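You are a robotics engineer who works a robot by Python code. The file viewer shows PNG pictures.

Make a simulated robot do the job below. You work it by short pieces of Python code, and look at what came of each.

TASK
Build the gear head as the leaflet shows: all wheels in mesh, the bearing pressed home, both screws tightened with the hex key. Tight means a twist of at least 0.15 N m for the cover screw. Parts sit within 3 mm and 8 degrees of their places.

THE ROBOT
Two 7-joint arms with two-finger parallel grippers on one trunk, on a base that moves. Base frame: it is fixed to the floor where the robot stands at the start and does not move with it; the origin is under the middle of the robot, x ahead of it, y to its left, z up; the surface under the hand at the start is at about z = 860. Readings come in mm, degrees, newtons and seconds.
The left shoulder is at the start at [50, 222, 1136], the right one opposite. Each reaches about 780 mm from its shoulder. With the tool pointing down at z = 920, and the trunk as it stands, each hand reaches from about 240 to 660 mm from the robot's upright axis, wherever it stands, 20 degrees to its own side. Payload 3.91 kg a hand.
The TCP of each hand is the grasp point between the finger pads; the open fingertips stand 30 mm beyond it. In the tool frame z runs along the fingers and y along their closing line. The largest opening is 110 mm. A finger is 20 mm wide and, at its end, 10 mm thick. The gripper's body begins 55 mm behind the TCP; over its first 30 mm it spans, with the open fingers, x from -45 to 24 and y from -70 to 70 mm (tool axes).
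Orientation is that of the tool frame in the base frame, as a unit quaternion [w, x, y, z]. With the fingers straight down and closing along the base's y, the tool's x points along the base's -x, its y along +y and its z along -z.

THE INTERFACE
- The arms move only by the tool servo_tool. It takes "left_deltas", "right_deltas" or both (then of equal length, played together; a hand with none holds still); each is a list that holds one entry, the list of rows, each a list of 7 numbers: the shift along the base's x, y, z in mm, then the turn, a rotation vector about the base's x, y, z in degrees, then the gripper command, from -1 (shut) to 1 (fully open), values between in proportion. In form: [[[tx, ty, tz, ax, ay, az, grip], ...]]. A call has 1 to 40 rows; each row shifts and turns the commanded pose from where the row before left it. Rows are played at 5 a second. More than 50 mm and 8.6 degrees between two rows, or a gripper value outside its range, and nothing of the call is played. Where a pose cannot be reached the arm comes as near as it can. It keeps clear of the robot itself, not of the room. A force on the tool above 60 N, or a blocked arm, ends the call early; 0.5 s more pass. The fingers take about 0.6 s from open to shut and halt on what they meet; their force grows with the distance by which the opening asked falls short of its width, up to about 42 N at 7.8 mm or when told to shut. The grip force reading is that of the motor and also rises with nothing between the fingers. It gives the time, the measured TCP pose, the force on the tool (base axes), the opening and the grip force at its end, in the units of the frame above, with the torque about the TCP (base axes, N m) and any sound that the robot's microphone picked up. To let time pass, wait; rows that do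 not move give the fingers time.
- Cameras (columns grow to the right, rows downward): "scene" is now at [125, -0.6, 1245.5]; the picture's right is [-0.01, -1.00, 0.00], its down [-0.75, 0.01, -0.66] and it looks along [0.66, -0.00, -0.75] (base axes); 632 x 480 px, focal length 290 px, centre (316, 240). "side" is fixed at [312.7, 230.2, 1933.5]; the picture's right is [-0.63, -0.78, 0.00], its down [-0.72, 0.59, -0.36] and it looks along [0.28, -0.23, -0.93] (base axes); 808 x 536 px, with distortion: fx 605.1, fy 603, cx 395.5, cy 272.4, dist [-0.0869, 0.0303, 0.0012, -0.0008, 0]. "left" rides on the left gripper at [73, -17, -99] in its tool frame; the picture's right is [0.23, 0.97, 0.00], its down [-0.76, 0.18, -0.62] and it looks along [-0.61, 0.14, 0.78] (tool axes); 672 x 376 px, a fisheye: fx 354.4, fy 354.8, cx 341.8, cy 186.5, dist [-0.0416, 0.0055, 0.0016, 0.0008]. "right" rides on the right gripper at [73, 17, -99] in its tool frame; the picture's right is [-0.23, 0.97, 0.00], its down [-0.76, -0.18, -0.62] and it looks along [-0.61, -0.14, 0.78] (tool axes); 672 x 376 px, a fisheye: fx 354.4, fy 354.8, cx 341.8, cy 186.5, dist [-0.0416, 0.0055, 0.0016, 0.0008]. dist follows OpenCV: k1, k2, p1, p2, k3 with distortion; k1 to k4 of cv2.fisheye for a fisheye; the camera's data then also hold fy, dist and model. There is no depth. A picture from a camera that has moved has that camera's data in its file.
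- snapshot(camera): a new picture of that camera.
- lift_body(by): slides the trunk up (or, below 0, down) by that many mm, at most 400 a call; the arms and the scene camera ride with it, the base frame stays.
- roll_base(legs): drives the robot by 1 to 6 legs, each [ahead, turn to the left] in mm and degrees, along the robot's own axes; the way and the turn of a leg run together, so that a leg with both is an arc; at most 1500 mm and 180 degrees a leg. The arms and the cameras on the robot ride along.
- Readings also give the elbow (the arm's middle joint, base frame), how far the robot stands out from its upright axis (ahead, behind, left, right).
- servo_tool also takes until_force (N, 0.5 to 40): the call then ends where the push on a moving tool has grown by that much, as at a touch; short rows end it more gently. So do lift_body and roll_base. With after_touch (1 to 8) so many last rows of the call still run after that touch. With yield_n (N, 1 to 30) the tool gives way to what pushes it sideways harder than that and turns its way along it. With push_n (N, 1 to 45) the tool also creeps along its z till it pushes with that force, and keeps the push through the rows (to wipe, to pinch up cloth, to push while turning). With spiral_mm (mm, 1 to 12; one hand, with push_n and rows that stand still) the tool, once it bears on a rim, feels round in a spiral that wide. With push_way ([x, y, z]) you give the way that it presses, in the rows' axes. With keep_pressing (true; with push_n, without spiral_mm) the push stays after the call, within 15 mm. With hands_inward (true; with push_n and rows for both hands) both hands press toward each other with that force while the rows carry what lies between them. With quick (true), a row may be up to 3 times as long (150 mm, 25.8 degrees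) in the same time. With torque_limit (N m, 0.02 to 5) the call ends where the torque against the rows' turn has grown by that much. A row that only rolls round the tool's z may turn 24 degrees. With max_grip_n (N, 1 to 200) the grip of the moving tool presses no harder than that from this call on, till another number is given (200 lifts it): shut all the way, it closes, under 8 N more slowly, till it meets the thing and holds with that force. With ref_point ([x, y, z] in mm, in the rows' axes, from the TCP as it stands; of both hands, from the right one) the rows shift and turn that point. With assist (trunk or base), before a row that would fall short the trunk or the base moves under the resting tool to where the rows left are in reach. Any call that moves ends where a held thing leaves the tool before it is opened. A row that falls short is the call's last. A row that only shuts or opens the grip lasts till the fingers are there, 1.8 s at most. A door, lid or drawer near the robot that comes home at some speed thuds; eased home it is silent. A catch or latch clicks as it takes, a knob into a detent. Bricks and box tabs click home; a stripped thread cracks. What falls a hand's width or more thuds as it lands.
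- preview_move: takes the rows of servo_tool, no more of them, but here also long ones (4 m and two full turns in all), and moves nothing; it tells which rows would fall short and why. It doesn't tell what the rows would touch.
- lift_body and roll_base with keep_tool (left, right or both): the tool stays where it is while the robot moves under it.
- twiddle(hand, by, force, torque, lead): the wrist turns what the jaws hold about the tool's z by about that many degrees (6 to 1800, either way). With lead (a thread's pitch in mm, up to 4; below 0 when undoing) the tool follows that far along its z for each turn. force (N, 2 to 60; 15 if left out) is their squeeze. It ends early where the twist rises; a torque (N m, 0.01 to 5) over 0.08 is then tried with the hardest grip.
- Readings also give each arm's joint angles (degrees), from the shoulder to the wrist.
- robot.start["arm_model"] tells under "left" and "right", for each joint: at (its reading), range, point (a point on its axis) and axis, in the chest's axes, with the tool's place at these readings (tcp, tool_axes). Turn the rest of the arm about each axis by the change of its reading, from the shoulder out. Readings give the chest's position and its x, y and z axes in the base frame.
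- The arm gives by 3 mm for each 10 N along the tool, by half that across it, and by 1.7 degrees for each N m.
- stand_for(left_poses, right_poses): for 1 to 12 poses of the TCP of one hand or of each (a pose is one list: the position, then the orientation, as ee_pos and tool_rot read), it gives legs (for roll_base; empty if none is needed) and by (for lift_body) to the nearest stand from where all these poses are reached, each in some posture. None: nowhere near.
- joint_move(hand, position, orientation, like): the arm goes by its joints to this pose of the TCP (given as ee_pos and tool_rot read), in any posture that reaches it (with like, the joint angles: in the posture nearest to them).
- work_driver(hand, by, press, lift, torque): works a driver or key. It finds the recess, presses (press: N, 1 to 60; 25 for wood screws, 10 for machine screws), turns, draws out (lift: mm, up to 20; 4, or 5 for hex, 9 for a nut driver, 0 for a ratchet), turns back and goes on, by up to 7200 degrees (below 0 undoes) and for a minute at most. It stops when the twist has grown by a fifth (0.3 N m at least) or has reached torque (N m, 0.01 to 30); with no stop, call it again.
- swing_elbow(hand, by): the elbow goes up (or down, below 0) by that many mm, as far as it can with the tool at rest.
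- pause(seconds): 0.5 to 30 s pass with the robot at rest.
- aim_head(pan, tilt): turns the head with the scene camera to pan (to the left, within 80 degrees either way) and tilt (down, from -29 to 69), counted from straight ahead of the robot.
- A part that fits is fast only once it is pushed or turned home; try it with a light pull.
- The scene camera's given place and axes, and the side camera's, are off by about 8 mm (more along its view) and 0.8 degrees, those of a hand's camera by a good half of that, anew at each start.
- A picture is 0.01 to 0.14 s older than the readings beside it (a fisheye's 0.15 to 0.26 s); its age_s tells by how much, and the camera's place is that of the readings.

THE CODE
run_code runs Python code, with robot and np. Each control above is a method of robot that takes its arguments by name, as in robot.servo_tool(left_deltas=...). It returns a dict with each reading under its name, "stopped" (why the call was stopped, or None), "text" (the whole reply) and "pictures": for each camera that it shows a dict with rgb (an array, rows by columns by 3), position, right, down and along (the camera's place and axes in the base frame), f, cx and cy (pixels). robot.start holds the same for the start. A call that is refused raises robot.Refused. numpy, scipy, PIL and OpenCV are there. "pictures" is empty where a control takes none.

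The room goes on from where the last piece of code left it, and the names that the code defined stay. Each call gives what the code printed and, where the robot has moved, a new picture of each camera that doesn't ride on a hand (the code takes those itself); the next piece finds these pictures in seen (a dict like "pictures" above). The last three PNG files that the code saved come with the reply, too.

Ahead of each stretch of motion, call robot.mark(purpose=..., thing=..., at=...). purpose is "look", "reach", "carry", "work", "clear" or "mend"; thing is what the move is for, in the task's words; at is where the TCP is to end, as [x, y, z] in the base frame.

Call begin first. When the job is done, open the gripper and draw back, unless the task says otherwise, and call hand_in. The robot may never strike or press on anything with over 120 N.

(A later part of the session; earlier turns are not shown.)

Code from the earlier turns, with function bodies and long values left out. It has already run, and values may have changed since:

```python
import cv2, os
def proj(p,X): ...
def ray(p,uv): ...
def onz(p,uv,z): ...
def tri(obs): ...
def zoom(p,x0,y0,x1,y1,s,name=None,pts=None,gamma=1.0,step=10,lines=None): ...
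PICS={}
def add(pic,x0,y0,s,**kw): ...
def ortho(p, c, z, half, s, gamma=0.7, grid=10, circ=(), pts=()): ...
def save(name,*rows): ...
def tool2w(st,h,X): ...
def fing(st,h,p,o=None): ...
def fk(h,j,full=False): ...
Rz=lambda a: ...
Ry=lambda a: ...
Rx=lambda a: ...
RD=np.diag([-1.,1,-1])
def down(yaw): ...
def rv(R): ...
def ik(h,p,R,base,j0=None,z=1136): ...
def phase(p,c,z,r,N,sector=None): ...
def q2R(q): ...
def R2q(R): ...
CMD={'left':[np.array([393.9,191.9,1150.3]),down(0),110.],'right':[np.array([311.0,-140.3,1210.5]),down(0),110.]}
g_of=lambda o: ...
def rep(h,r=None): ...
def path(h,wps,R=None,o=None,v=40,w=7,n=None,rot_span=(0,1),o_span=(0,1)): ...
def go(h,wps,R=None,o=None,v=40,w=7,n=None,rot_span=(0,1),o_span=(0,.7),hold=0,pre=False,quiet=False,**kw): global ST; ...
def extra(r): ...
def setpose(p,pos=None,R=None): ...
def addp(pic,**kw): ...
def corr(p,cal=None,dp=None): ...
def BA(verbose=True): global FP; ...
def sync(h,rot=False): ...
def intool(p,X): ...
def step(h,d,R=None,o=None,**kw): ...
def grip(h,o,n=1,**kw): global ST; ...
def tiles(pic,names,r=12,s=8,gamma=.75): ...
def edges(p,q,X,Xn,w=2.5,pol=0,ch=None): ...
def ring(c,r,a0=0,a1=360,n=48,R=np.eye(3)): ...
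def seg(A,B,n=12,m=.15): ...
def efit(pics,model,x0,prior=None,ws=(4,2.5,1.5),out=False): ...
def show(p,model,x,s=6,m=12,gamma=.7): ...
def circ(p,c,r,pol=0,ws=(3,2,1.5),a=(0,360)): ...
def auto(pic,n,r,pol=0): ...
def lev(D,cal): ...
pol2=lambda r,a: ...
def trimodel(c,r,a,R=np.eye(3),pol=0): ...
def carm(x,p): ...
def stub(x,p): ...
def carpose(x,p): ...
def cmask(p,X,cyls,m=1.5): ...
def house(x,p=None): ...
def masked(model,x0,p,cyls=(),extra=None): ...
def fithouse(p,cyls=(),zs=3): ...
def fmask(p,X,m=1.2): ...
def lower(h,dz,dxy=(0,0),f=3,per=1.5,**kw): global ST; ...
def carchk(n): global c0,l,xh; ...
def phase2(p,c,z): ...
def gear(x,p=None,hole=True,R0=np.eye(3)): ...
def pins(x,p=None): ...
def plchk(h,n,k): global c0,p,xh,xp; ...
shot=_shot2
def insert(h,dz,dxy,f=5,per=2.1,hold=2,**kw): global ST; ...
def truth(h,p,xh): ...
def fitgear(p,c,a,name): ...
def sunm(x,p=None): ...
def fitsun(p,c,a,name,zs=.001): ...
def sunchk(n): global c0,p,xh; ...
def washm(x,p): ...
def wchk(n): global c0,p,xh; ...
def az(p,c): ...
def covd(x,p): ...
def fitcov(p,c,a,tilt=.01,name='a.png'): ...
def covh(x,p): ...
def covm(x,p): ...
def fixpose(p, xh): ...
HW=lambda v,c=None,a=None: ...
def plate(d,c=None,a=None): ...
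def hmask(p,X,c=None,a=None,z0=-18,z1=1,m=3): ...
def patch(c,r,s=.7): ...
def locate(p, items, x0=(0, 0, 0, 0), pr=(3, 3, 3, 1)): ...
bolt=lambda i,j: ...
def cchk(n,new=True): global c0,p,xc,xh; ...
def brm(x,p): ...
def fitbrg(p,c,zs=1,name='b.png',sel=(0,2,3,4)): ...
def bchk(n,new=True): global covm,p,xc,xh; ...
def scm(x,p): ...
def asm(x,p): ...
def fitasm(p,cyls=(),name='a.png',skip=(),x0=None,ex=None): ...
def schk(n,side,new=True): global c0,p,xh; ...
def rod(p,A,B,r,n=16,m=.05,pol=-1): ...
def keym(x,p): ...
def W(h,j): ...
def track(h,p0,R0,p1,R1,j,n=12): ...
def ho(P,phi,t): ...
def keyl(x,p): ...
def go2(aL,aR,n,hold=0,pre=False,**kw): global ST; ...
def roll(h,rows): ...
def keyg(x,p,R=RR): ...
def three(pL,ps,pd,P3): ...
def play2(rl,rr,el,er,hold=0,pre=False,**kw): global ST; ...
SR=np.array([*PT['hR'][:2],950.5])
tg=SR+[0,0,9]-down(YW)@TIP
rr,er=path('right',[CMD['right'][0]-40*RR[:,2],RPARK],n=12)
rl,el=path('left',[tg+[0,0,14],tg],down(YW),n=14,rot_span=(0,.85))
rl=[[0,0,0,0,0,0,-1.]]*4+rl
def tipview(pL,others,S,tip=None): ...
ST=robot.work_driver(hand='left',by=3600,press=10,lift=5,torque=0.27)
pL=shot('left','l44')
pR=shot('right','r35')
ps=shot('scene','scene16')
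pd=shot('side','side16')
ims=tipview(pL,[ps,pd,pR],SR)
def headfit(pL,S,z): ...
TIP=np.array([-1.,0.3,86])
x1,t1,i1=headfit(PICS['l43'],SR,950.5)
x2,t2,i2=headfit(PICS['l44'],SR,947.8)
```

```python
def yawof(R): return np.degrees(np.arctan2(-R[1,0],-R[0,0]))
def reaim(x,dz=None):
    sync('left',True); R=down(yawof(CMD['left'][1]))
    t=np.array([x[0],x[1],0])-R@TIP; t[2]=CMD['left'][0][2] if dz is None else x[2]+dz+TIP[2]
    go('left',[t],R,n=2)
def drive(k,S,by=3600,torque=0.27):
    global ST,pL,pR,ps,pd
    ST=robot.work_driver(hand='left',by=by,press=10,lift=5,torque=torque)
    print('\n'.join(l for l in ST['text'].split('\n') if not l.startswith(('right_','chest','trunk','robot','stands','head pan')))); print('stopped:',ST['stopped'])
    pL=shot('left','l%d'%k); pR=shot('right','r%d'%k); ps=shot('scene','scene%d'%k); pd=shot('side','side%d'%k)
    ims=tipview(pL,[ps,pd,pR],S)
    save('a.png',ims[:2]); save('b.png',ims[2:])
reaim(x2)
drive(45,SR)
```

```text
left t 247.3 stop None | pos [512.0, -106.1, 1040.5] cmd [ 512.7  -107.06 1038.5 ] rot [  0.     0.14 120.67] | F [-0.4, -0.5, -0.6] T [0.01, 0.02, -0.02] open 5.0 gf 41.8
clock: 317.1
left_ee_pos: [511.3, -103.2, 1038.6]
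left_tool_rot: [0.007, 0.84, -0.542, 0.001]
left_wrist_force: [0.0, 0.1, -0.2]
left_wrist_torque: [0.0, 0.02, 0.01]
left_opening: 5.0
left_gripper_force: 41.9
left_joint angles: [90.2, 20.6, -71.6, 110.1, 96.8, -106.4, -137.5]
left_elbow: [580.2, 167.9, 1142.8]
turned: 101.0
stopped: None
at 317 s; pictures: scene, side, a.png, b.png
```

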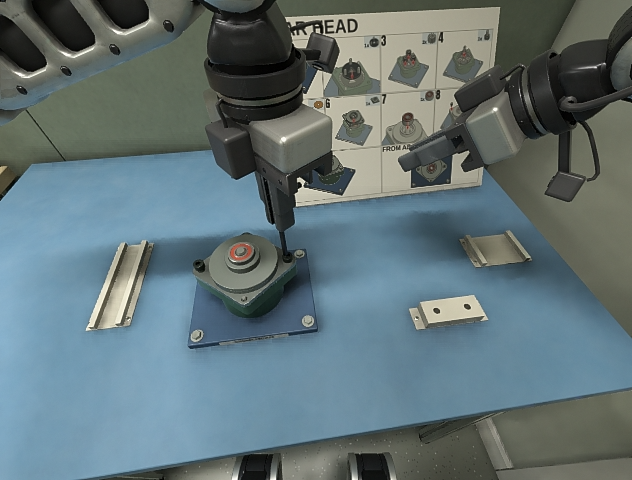

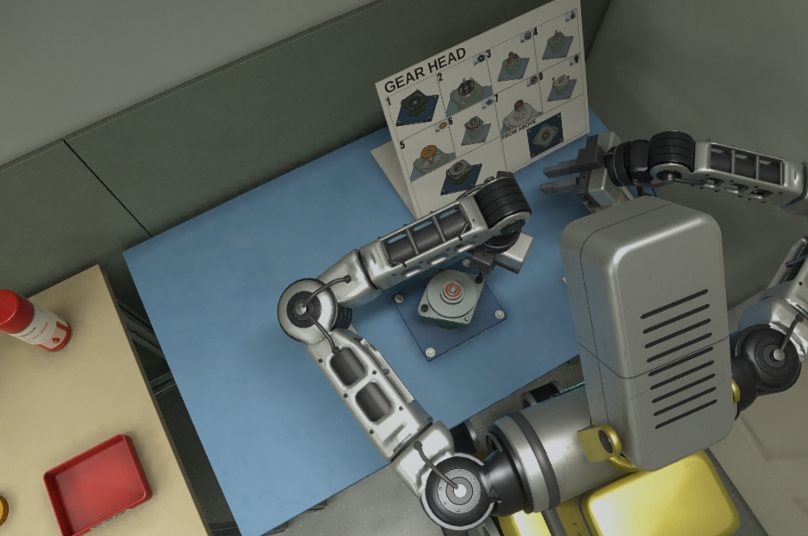

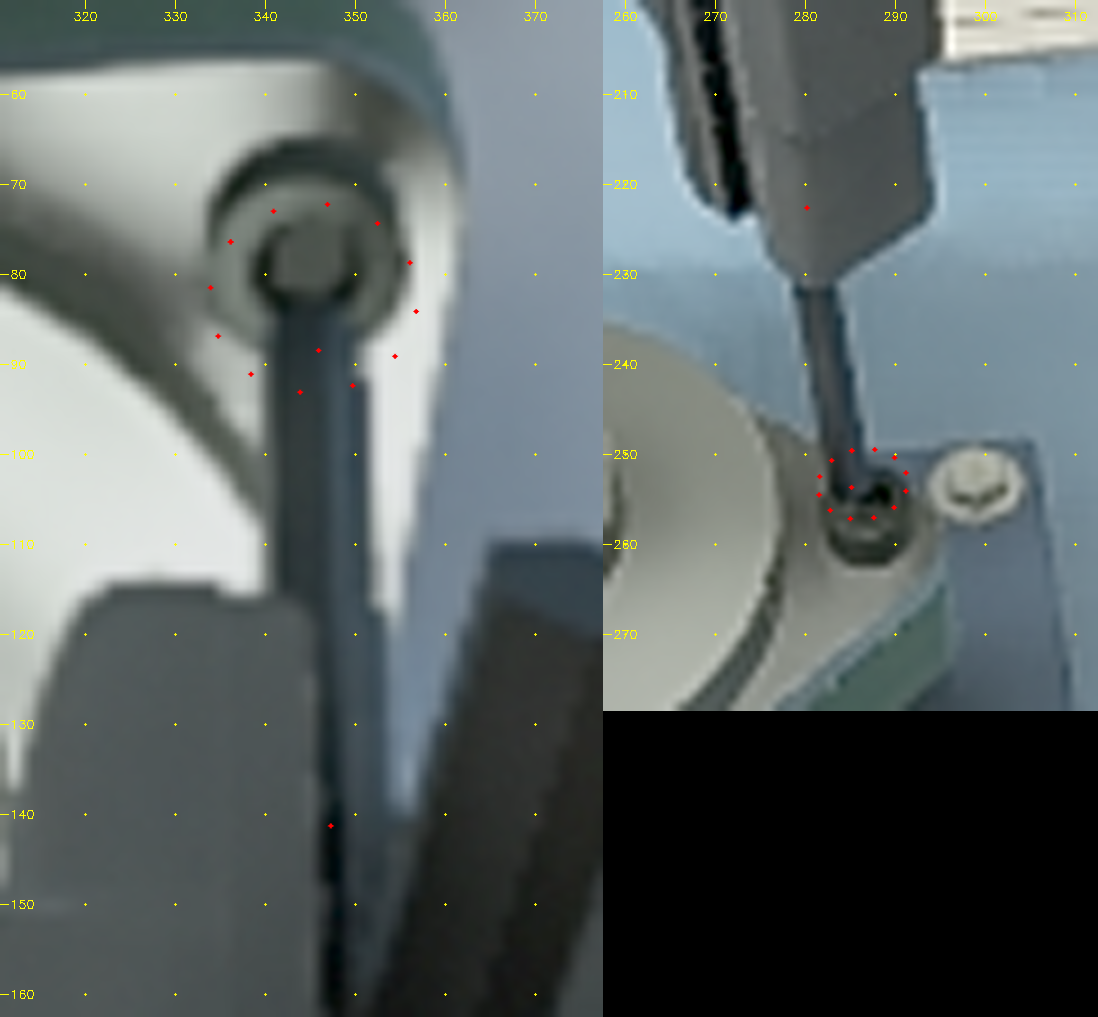

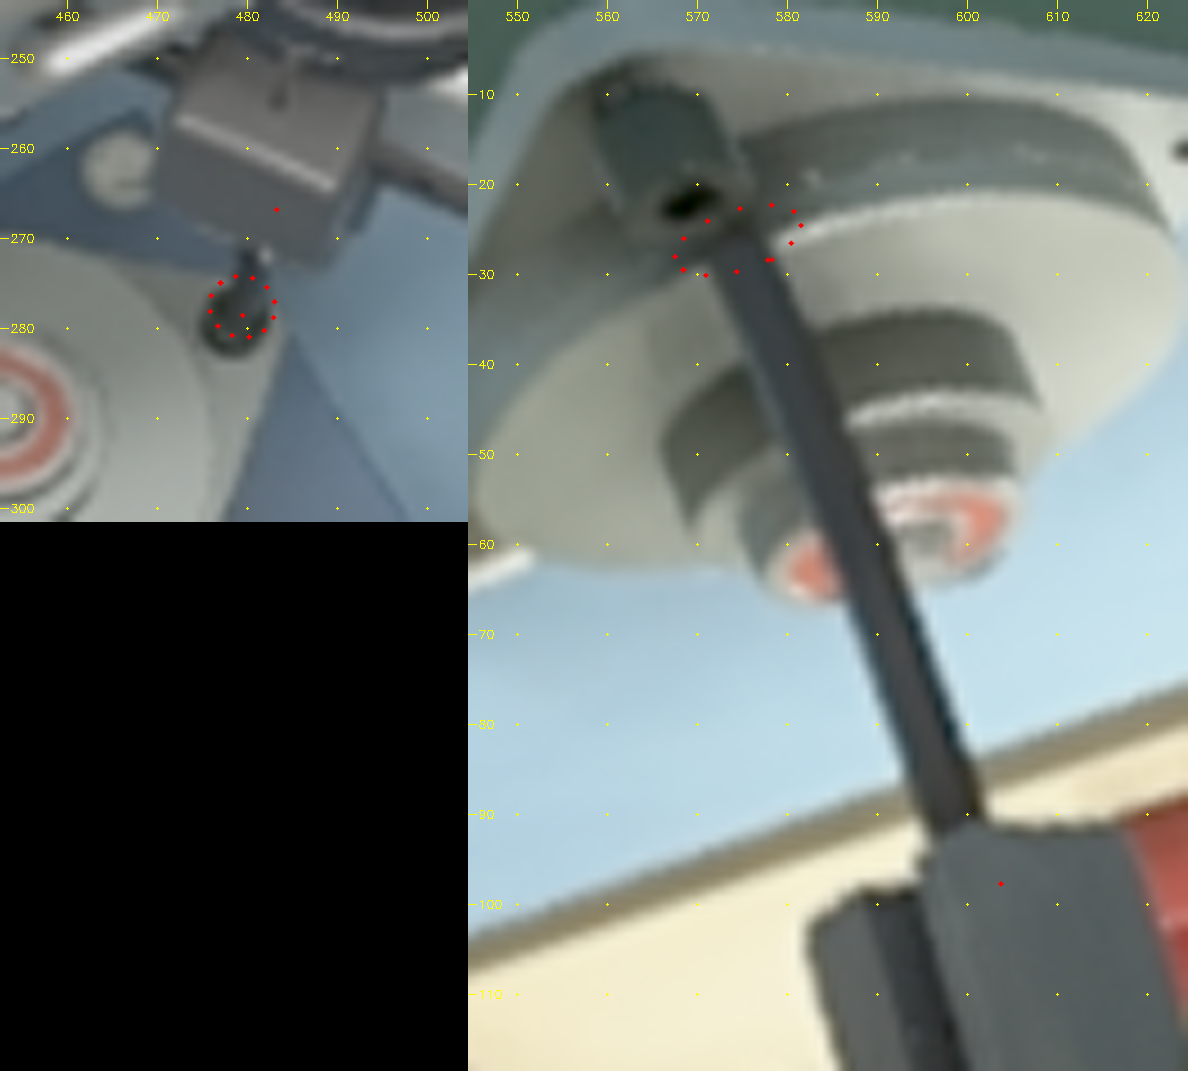

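```python
print([k for k in ST.keys()])
x3,t3,i3=headfit(PICS['l45'],SR,947.2)
def unwind(x,ang,dz=0,hold=2,pre=False):
    global ST
    sync('left',True); p0,R0,_=CMD['left']; y0=yawof(R0)
    R1=down(y0+ang); t=np.array([x[0],x[1],0])-R1@TIP; t[2]=p0[2]+dz
    rows=[[*map(float,t-p0),*map(float,rv(down(y0+6)@R0.T)),-1.]]
    rest=ang-6; n=int(np.ceil((rest-36)/23.5)); A=[14]+[(rest-36)/n]*n+[15,7]
    rows+=[[0,0,0,0,0,float(a),-1.] for a in A]+[[0,0,0,0,0,0,-1.]]*hold
    if pre: print(len(rows),robot.preview_move(left_deltas=[rows])['text']); return
    ST=robot.servo_tool(left_deltas=[rows]); CMD['left'][0]=t; CMD['left'][1]=R1; rep('left'); print(extra(ST),ST['left_joint angles'])
unwind(x3,302,pre=True)
unwind(x3,302)
pL=shot('left','l46'); pR=shot('right','r46'); ps=shot('scene','scene46'); pd=shot('side','side46')
x4,t4,i4=headfit(pL,SR,947.2)
ims=tipview(pL,[ps,pR],SR); save('a.png',[i3,i4]); save('b.png',ims[1:])
```

```text
['stopped', 'text', 'clock', 'left_ee_pos', 'left_tool_rot', 'left_wrist_force', 'left_wrist_torque', 'left_opening', 'left_gripper_force', 'left_joint angles', 'left_elbow', 'right_ee_pos', 'right_tool_rot', 'right_wrist_force', 'right_wrist_torque', 'right_opening', 'right_gripper_force', 'right_joint angles', 'right_elbow', 'trunk travel left (down, up)', 'robot x, y, heading', 'stands out', 'chest position', 'chest axes', 'head pan, tilt', 'turned', 'pictures']
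head [ 512.5  -105.52  947.2     6.39    8.17] rms 0.15 tip [ 510.11 -103.52  952.6 ] head-tip [ 2.39 -2.   -5.4 ] lean [-0.34 -0.74]
18 every row is in reach
left t 320.8 stop None | pos [512.1, -107.6, 1038.9] cmd [ 512.2  -106.52 1038.6 ] rot [ 0.12 -0.12 56.21] | F [0.2, -0.7, 0.1] T [-0.03, 0.01, -0.01] open 5.0 gf 42.1
['left_mean force: [0.68, -0.13, -0.31]', 'right_mean force: [-0.03, 0.17, -0.1]', "left joints allow a turn about the tool's z of: [330.0, -50.0]"] [120.3, 20.4, -103.9, 108.9, 116.3, -79.2, 156.5]
head [ 512.64 -106.03  947.2     6.42    8.1 ] rms 0.10 tip [ 512.48 -106.37  952.9 ] head-tip [ 0.17  0.34 -5.7 ] lean [0.05 0.16]
at 321 s; pictures: scene, side, a.png, b.png
```

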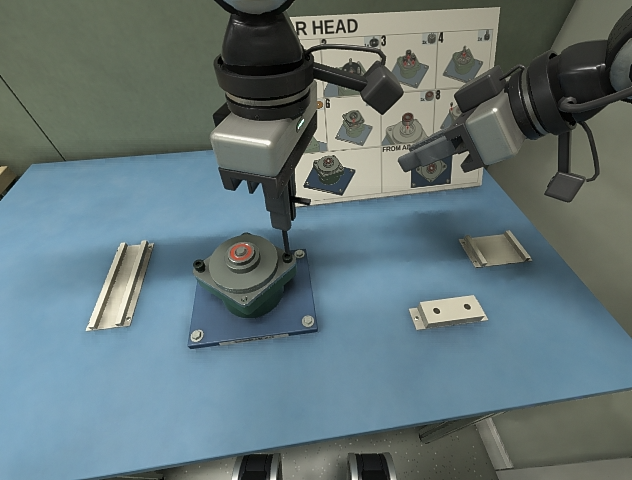

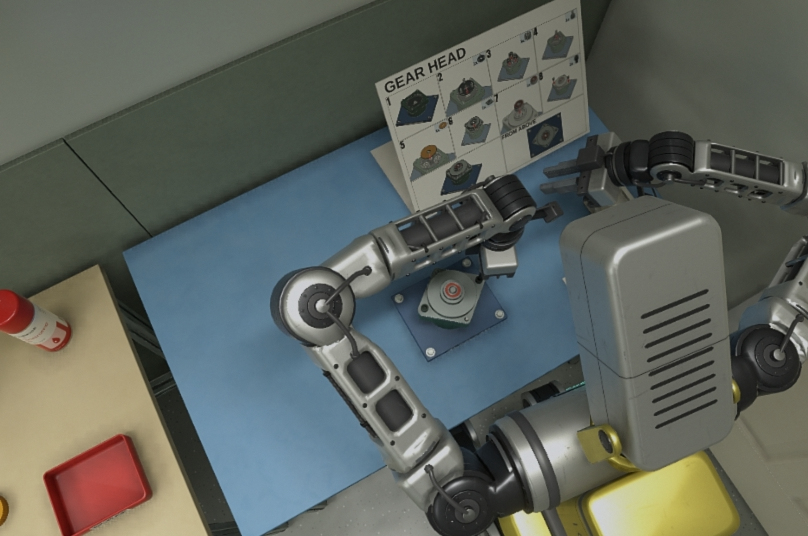

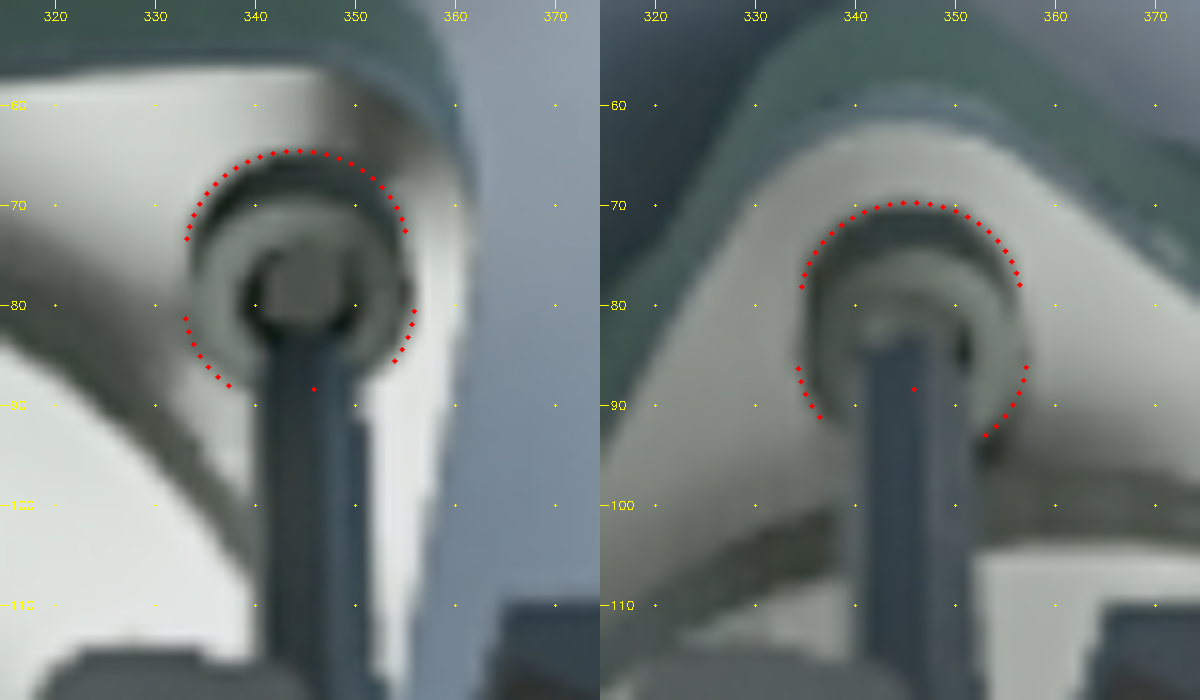

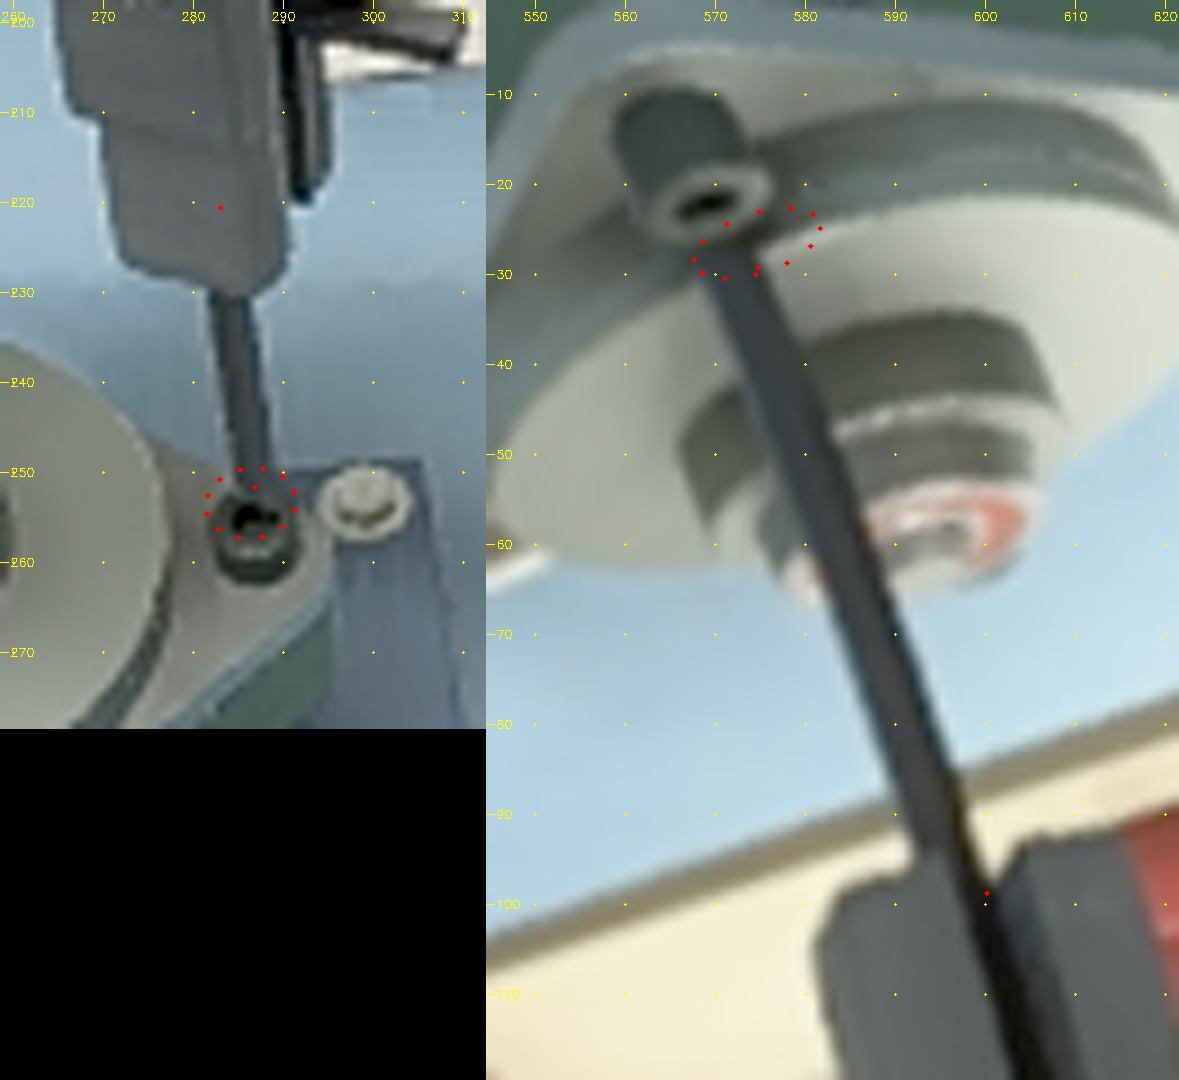

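```python
insert('left',11,[0.1,0.3],f=5,per=1.8)
pL=shot('left','l47'); pR=shot('right','r47')
x5,t5,i5=headfit(pL,SR,947.2)
ims=tipview(pL,[pR],SR); save('a.png',[i5,ims[1]])
```

```text
left t 322.9 stop stopped in row 8 (left hand): the force on the tool changed by as much as was asked; the commanded pose now lies on the row's line, as far along as the tool got | pos [511.0, -106.6, 1032.0] cmd [ 512.3  -106.22 1032.  ] rot [ 0.12 -0.12 56.21] | F [-0.1, 0.0, 1.5] T [0.01, 0.0, 0.03] open 5.0 gf 42.0
["left joints allow a turn about the tool's z of: [330.0, -50.0]", "stopped in row 8 (left hand): the force on the tool changed by as much as was asked; the commanded pose now lies on the row's line, as far along as the tool got"]
head [ 511.36 -105.25  947.2     6.42    8.57] rms 0.12 tip [ 511.38 -105.37  946.  ] head-tip [-0.02  0.12  1.2 ] lean [0.05 0.16]
at 323 s; pictures: scene, side, a.png
```

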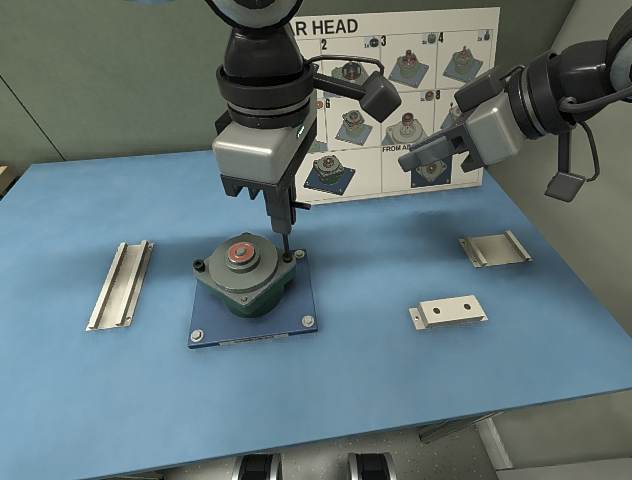

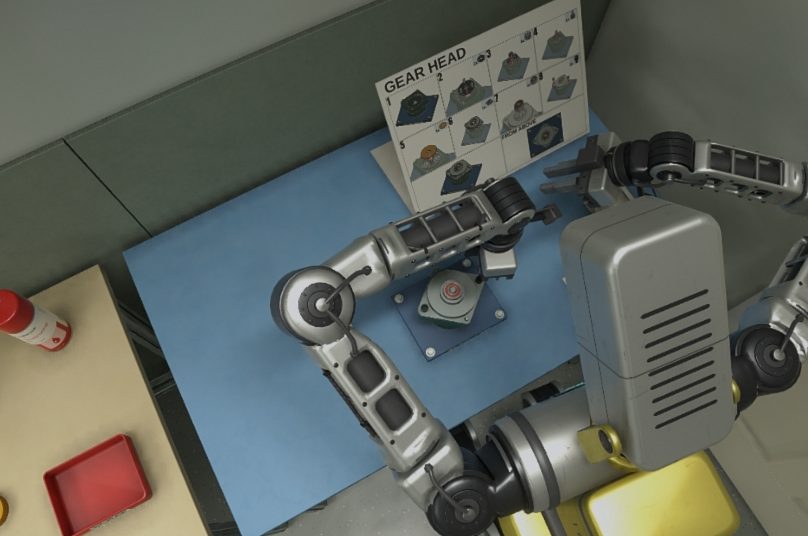

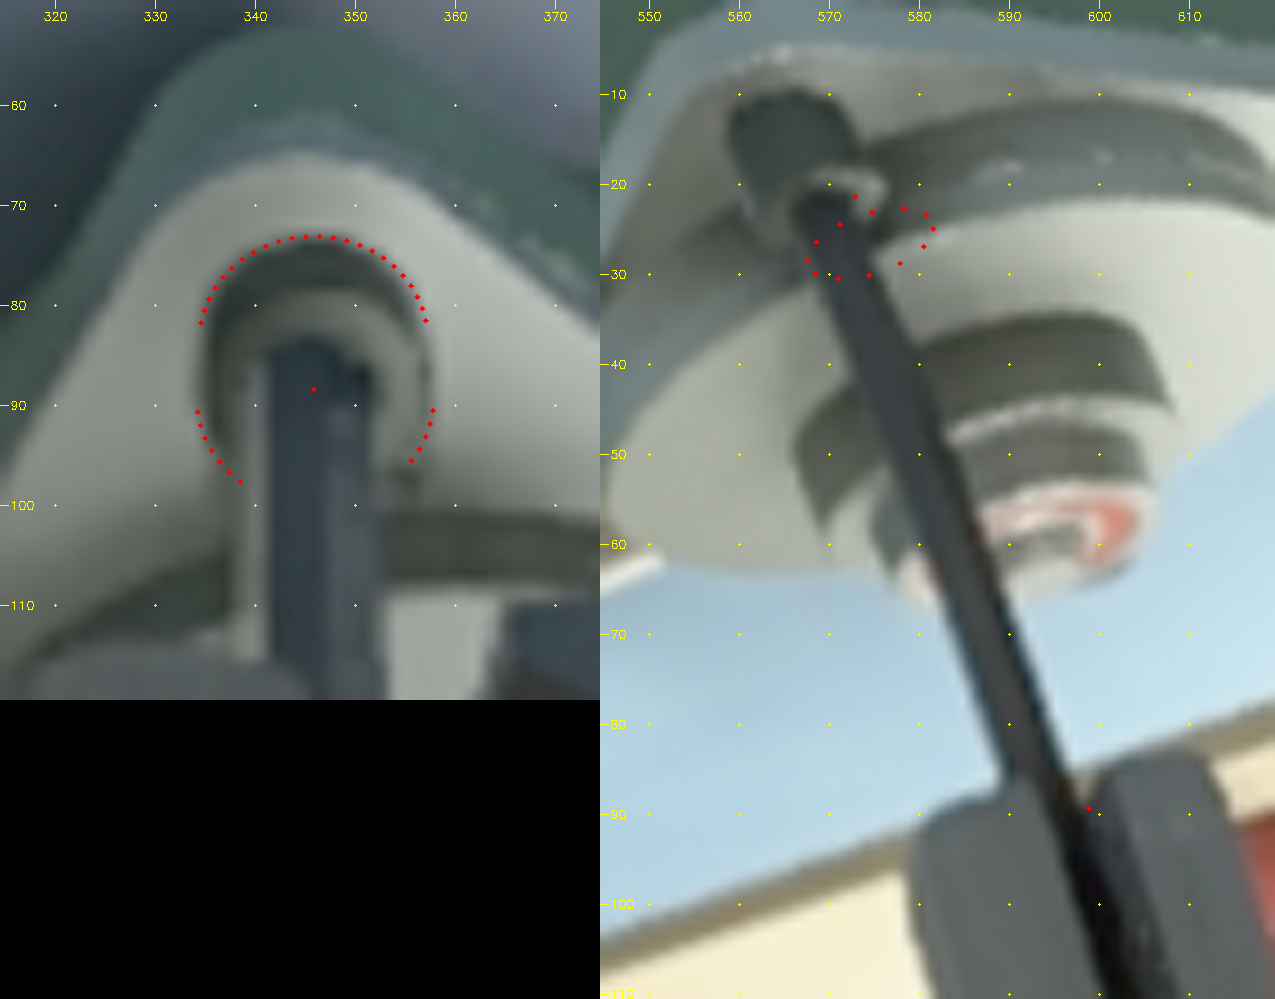

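```python
def stroke(A,push=8,tl=0.2,hold=0):
    global ST
    R0=CMD['left'][1]; rp=R0@TIP; y0=yawof(q2R(ST['left_tool_rot']))
    rows=[[0,0,0,0,0,-float(a),-1.] for a in A]+[[0,0,0,0,0,0,-1.]]*hold
    try:
        ST=robot.servo_tool(left_deltas=[rows],push_n=push,torque_limit=tl,ref_point=[float(v) for v in rp]); used=True
    except robot.Refused as e:
        print('refused:',e); used=False
        ST=robot.servo_tool(left_deltas=[rows],push_n=push,torque_limit=tl)
    R1=Rz(-sum(A))@R0
    if ST['stopped']: R1=down(yawof(q2R(ST['left_tool_rot'])))
    if used: CMD['left'][0]=CMD['left'][0]+rp-R1@TIP
    CMD['left'][1]=R1; CMD['left'][0][2]=ST['left_ee_pos'][2]
    rep('left'); print(extra(ST),'turned',(y0-yawof(q2R(ST['left_tool_rot']))+5)%360-5,ST['left_joint angles'])
stroke([3,6,8,8,8,8,8,8,14]+[22]*10+[12,5])
pL=shot('left','l48'); pR=shot('right','r48')
x6,t6,i6=headfit(pL,SR,946.3)
ims=tipview(pL,[pR],SR); save('a.png',[i6,ims[1]])
```

```text
left t 327.8 stop None | pos [512.3, -106.2, 1030.1] cmd [ 513.2  -106.07 1030.1 ] rot [  0.     0.13 108.55] | F [0.0, 0.6, 6.8] T [0.02, -0.03, 0.02] open 5.0 gf 41.9
["left joints allow a turn about the tool's z of: [30.0, -320.0]"] turned 307.6537986896341 [91.8, 20.5, -75.1, 109.3, 97.0, -103.9, -143.9]
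head [ 512.37 -105.9   946.3     6.35    7.88] rms 0.14 tip [ 511.6  -105.49  944.1 ] head-tip [ 0.77 -0.41  2.2 ] lean [-0.07 -0.09]
at 328 s; pictures: scene, side, a.png
```

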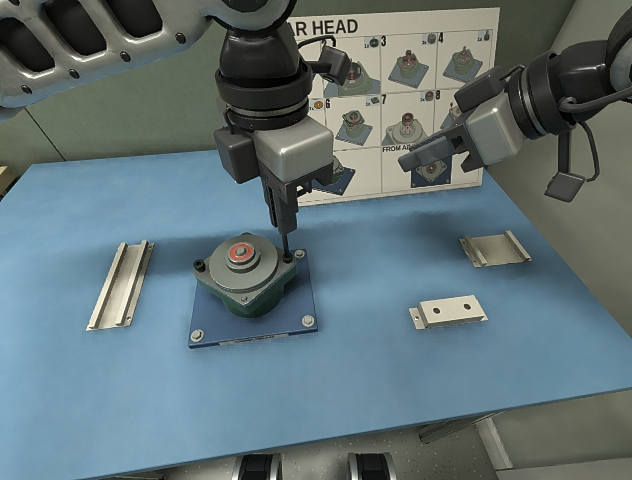

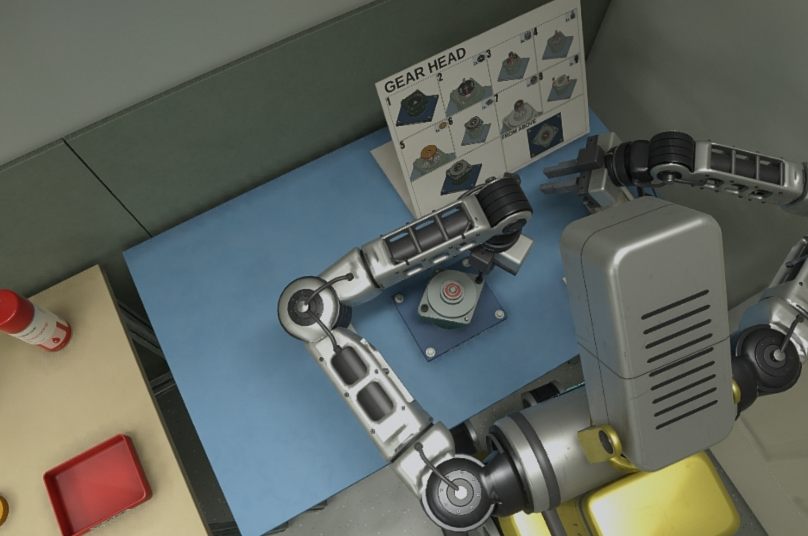

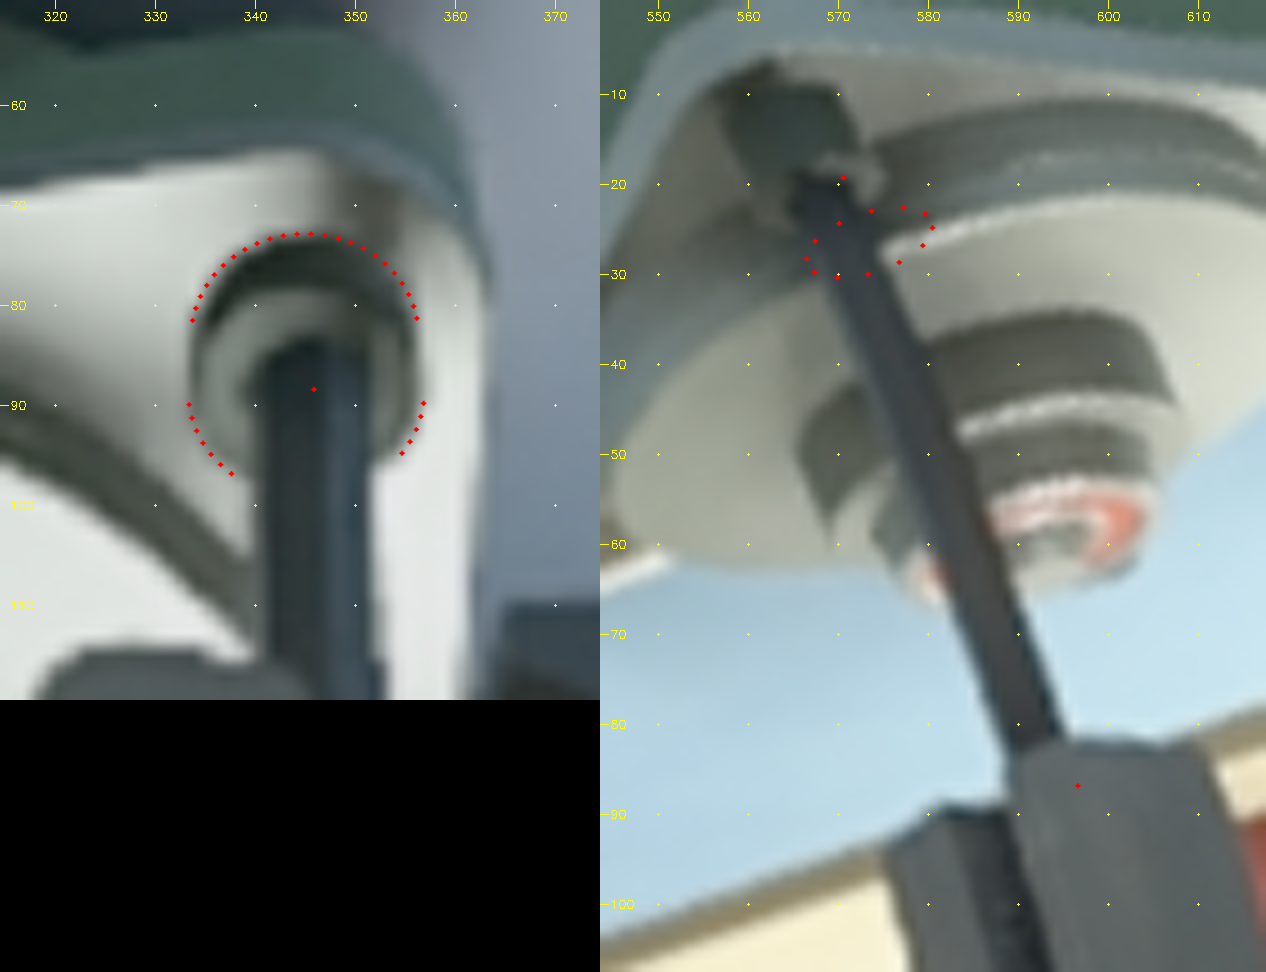

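```python
names=['r34','r35','r45','r46','r47','r48']
ims=[]
ref=PICS['r34']
def shift(a,b,box):
    x0,y0,x1,y1=box
    A=cv2.cvtColor(a['rgb'],cv2.COLOR_RGB2GRAY).astype(np.float32); B=cv2.cvtColor(b['rgb'],cv2.COLOR_RGB2GRAY).astype(np.float32)
    M=np.array([[1,0,x0],[0,1,y0]],np.float32)
    _,M=cv2.findTransformECC(A[y0:y1,x0:x1],B,M,cv2.MOTION_TRANSLATION,(3,100,1e-5),None,1)
    return M[:,2]-[x0,y0]
q=corr(ref); u0=proj(q,np.array([SR,SR-[0,0,6.3],SR-[0,0,14.3]])); print(u0,(u0[1]-u0[0])/6.3)
off=np.array([571.2,26.6])-u0[0]
for n in names:
    s=shift(ref,PICS[n],(592,2,630,66)); print(n,s)
    L=[proj(q,np.array([SR-[0,0,dz]+pol2(6.4,a) for a in range(0,360,20)]))+off+s for dz in (6.3,14.3)]
    ims.append(zoom(PICS[n],550,0,586,36,12,gamma=.5,pts=np.vstack(L+[u0+off+s]),step=0))
save('a.png',ims[:3],ims[3:])
```

```text
[[574.38  26.35]
 [571.3   19.34]
 [567.35  10.67]] [-0.49 -1.11]
r34 [0. 0.]
r35 [ 0.2  -0.04]
r45 [ 0.25 -0.09]
r46 [0.1 0.2]
r47 [0.18 0.37]
r48 [-0.35  0.1 ]
at 328 s; pictures: a.png
```

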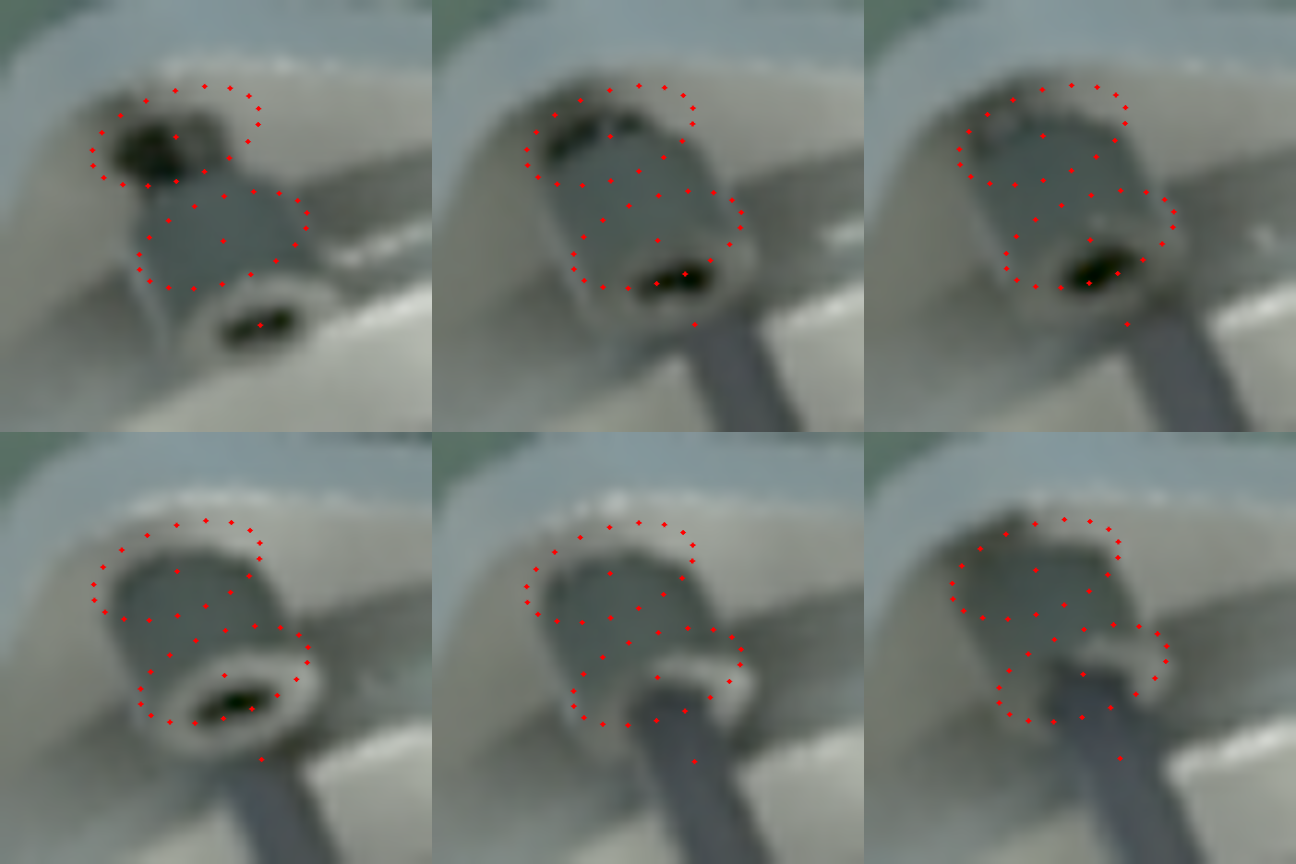

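```python
def back(ang=302,lift=7,hold=2,dxy=(0,0)):
    global ST
    R0=CMD['left'][1]; rp=R0@TIP
    n=int(np.ceil((ang-42)/23.5)); A=[6,14]+[(ang-42)/n]*n+[15,7]
    rows=[[0,0,lift*.5,0,0,0,-1.]]*2+[[0,0,0,0,0,float(a),-1.] for a in A]+[[0,0,0,0,0,0,-1.]]*hold
    rows[2][0]=float(dxy[0]); rows[2][1]=float(dxy[1])
    ST=robot.servo_tool(left_deltas=[rows],ref_point=[float(v) for v in rp])
    R1=Rz(ang)@R0; CMD['left'][0]=CMD['left'][0]+rp-R1@TIP+[dxy[0],dxy[1],lift]; CMD['left'][1]=R1
    rep('left'); print(extra(ST),ST['left_joint angles'])
def headR(n):
    s=shift(ref,PICS[n],(592,2,630,66)); q=corr(ref)
    L=[proj(q,np.array([SR-[0,0,dz]+pol2(6.4,a) for a in range(0,360,20)]))+off+s for dz in (6.3,14.3)]
    return zoom(PICS[n],550,0,586,40,14,gamma=.5,pts=np.vstack(L+[u0+off+s]),step=0)
back()
pL=shot('left','l49'); pR=shot('right','r49')
x7,t7,i7=headfit(pL,SR,945.4)
save('a.png',[i7,headR('r46'),headR('r49')])
```

```text
left t 332.1 stop None | pos [511.6, -107.4, 1034.5] cmd [ 512.19 -106.18 1037.1 ] rot [ 0.   -0.12 50.67] | F [0.5, -0.1, 0.2] T [0.0, 0.0, 0.01] open 5.0 gf 41.9
['left_mean force: [0.34, 0.3, -0.43]', 'right_mean force: [-0.17, -0.14, -0.57]', "left joints allow a turn about the tool's z of: [330.0, -50.0]"] [116.2, 21.2, -100.3, 109.3, 113.0, -82.0, 152.5]
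head [ 511.84 -106.57  945.4     6.44    8.13] rms 0.10 tip [ 512.16 -106.36  948.5 ] head-tip [-0.32 -0.2  -3.1 ] lean [0.1  0.05]
at 332 s; pictures: scene, side, a.png
```

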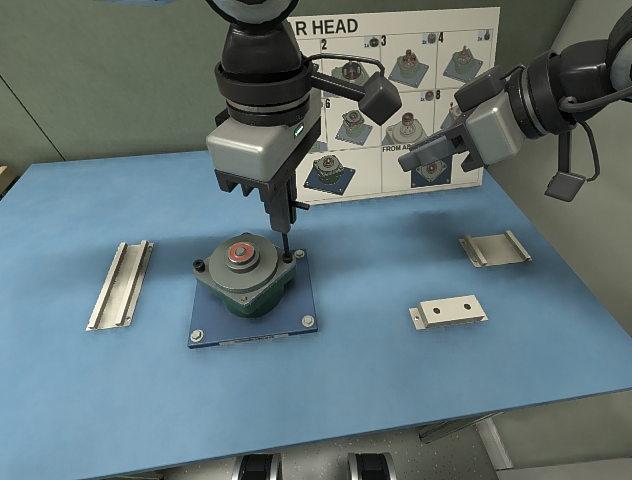

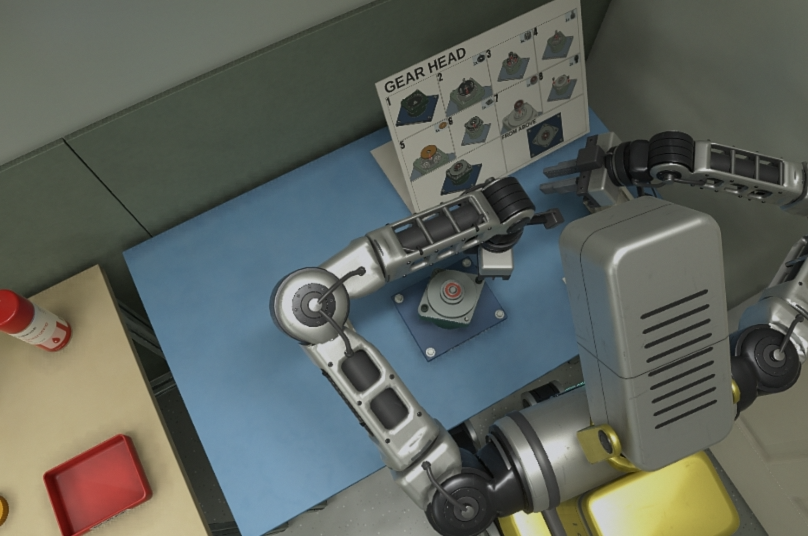

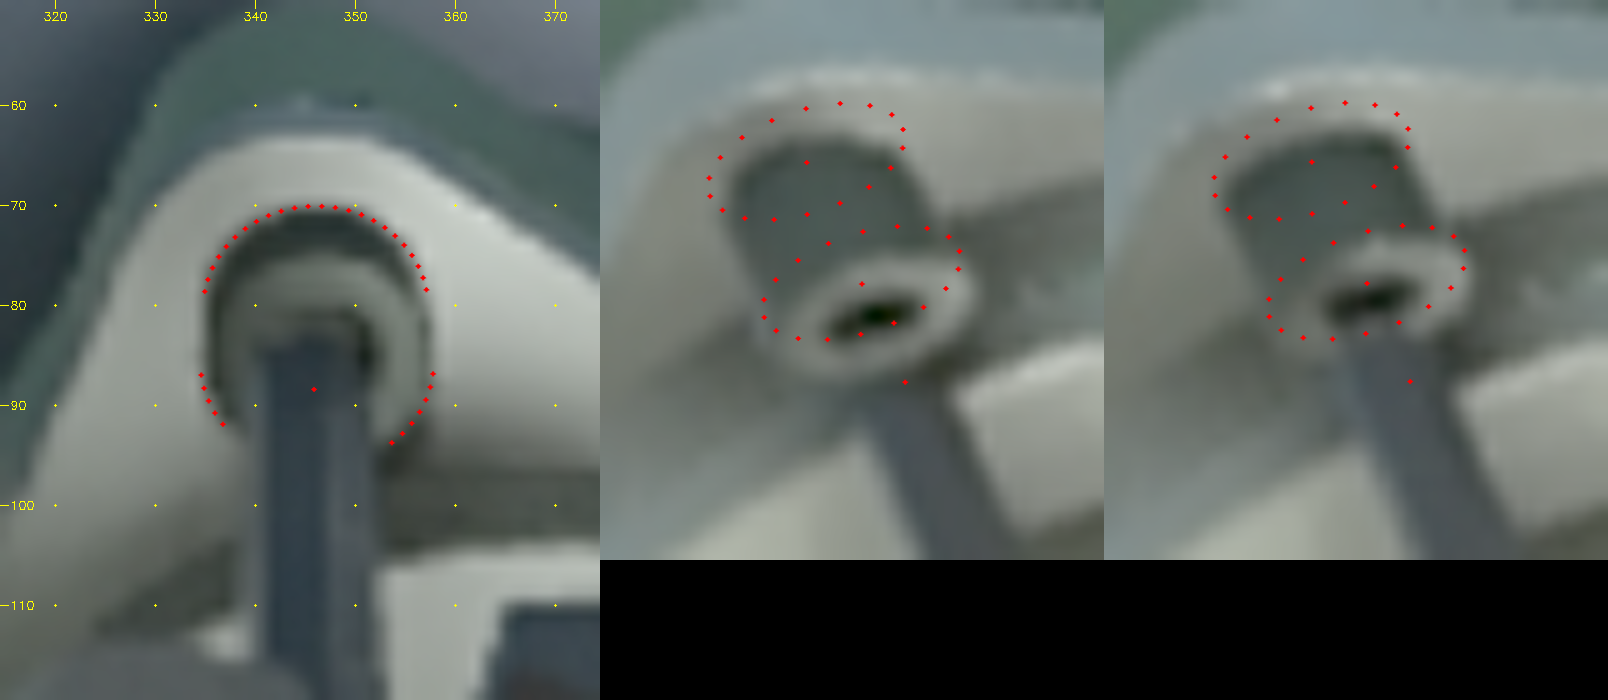

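```python
insert('left',9,[-0.1,0.0],f=5,per=1.8)
stroke([3,5]+[6]*38,push=8,tl=0.12)
pL=shot('left','l50'); pR=shot('right','r50')
x8,t8,i8=headfit(pL,SR,944.8)
save('a.png',[i8,headR('r49'),headR('r50')])
```

```text
left t 333.8 stop stopped in row 6 (left hand): the force on the tool changed by as much as was asked; the commanded pose now lies on the row's line, as far along as the tool got | pos [512.1, -107.1, 1031.9] cmd [ 512.09 -106.18 1031.9 ] rot [ 0.   -0.24 50.41] | F [0.6, -0.4, 1.3] T [0.0, 0.03, 0.0] open 5.0 gf 41.9
["left joints allow a turn about the tool's z of: [330.0, -50.0]", "stopped in row 6 (left hand): the force on the tool changed by as much as was asked; the commanded pose now lies on the row's line, as far along as the tool got"]
left t 342.3 stop None | pos [512.9, -104.1, 1030.6] cmd [ 513.52 -105.02 1030.6 ] rot [  0.     0.35 174.61] | F [-1.2, 0.2, 7.1] T [-0.02, 0.03, 0.03] open 5.0 gf 41.7
["left joints allow a turn about the tool's z of: [90.0, -290.0]"] turned 235.80181952330307 [94.5, 21.5, -78.1, 109.7, 98.6, -101.0, -78.2]
head [ 511.85 -104.22  944.8     6.37    7.82] rms 0.11 tip [ 511.86 -104.65  944.6 ] head-tip [-0.01  0.43  0.2 ] lean [-0.01 -0.23]
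at 342 s; pictures: scene, side, a.png
```

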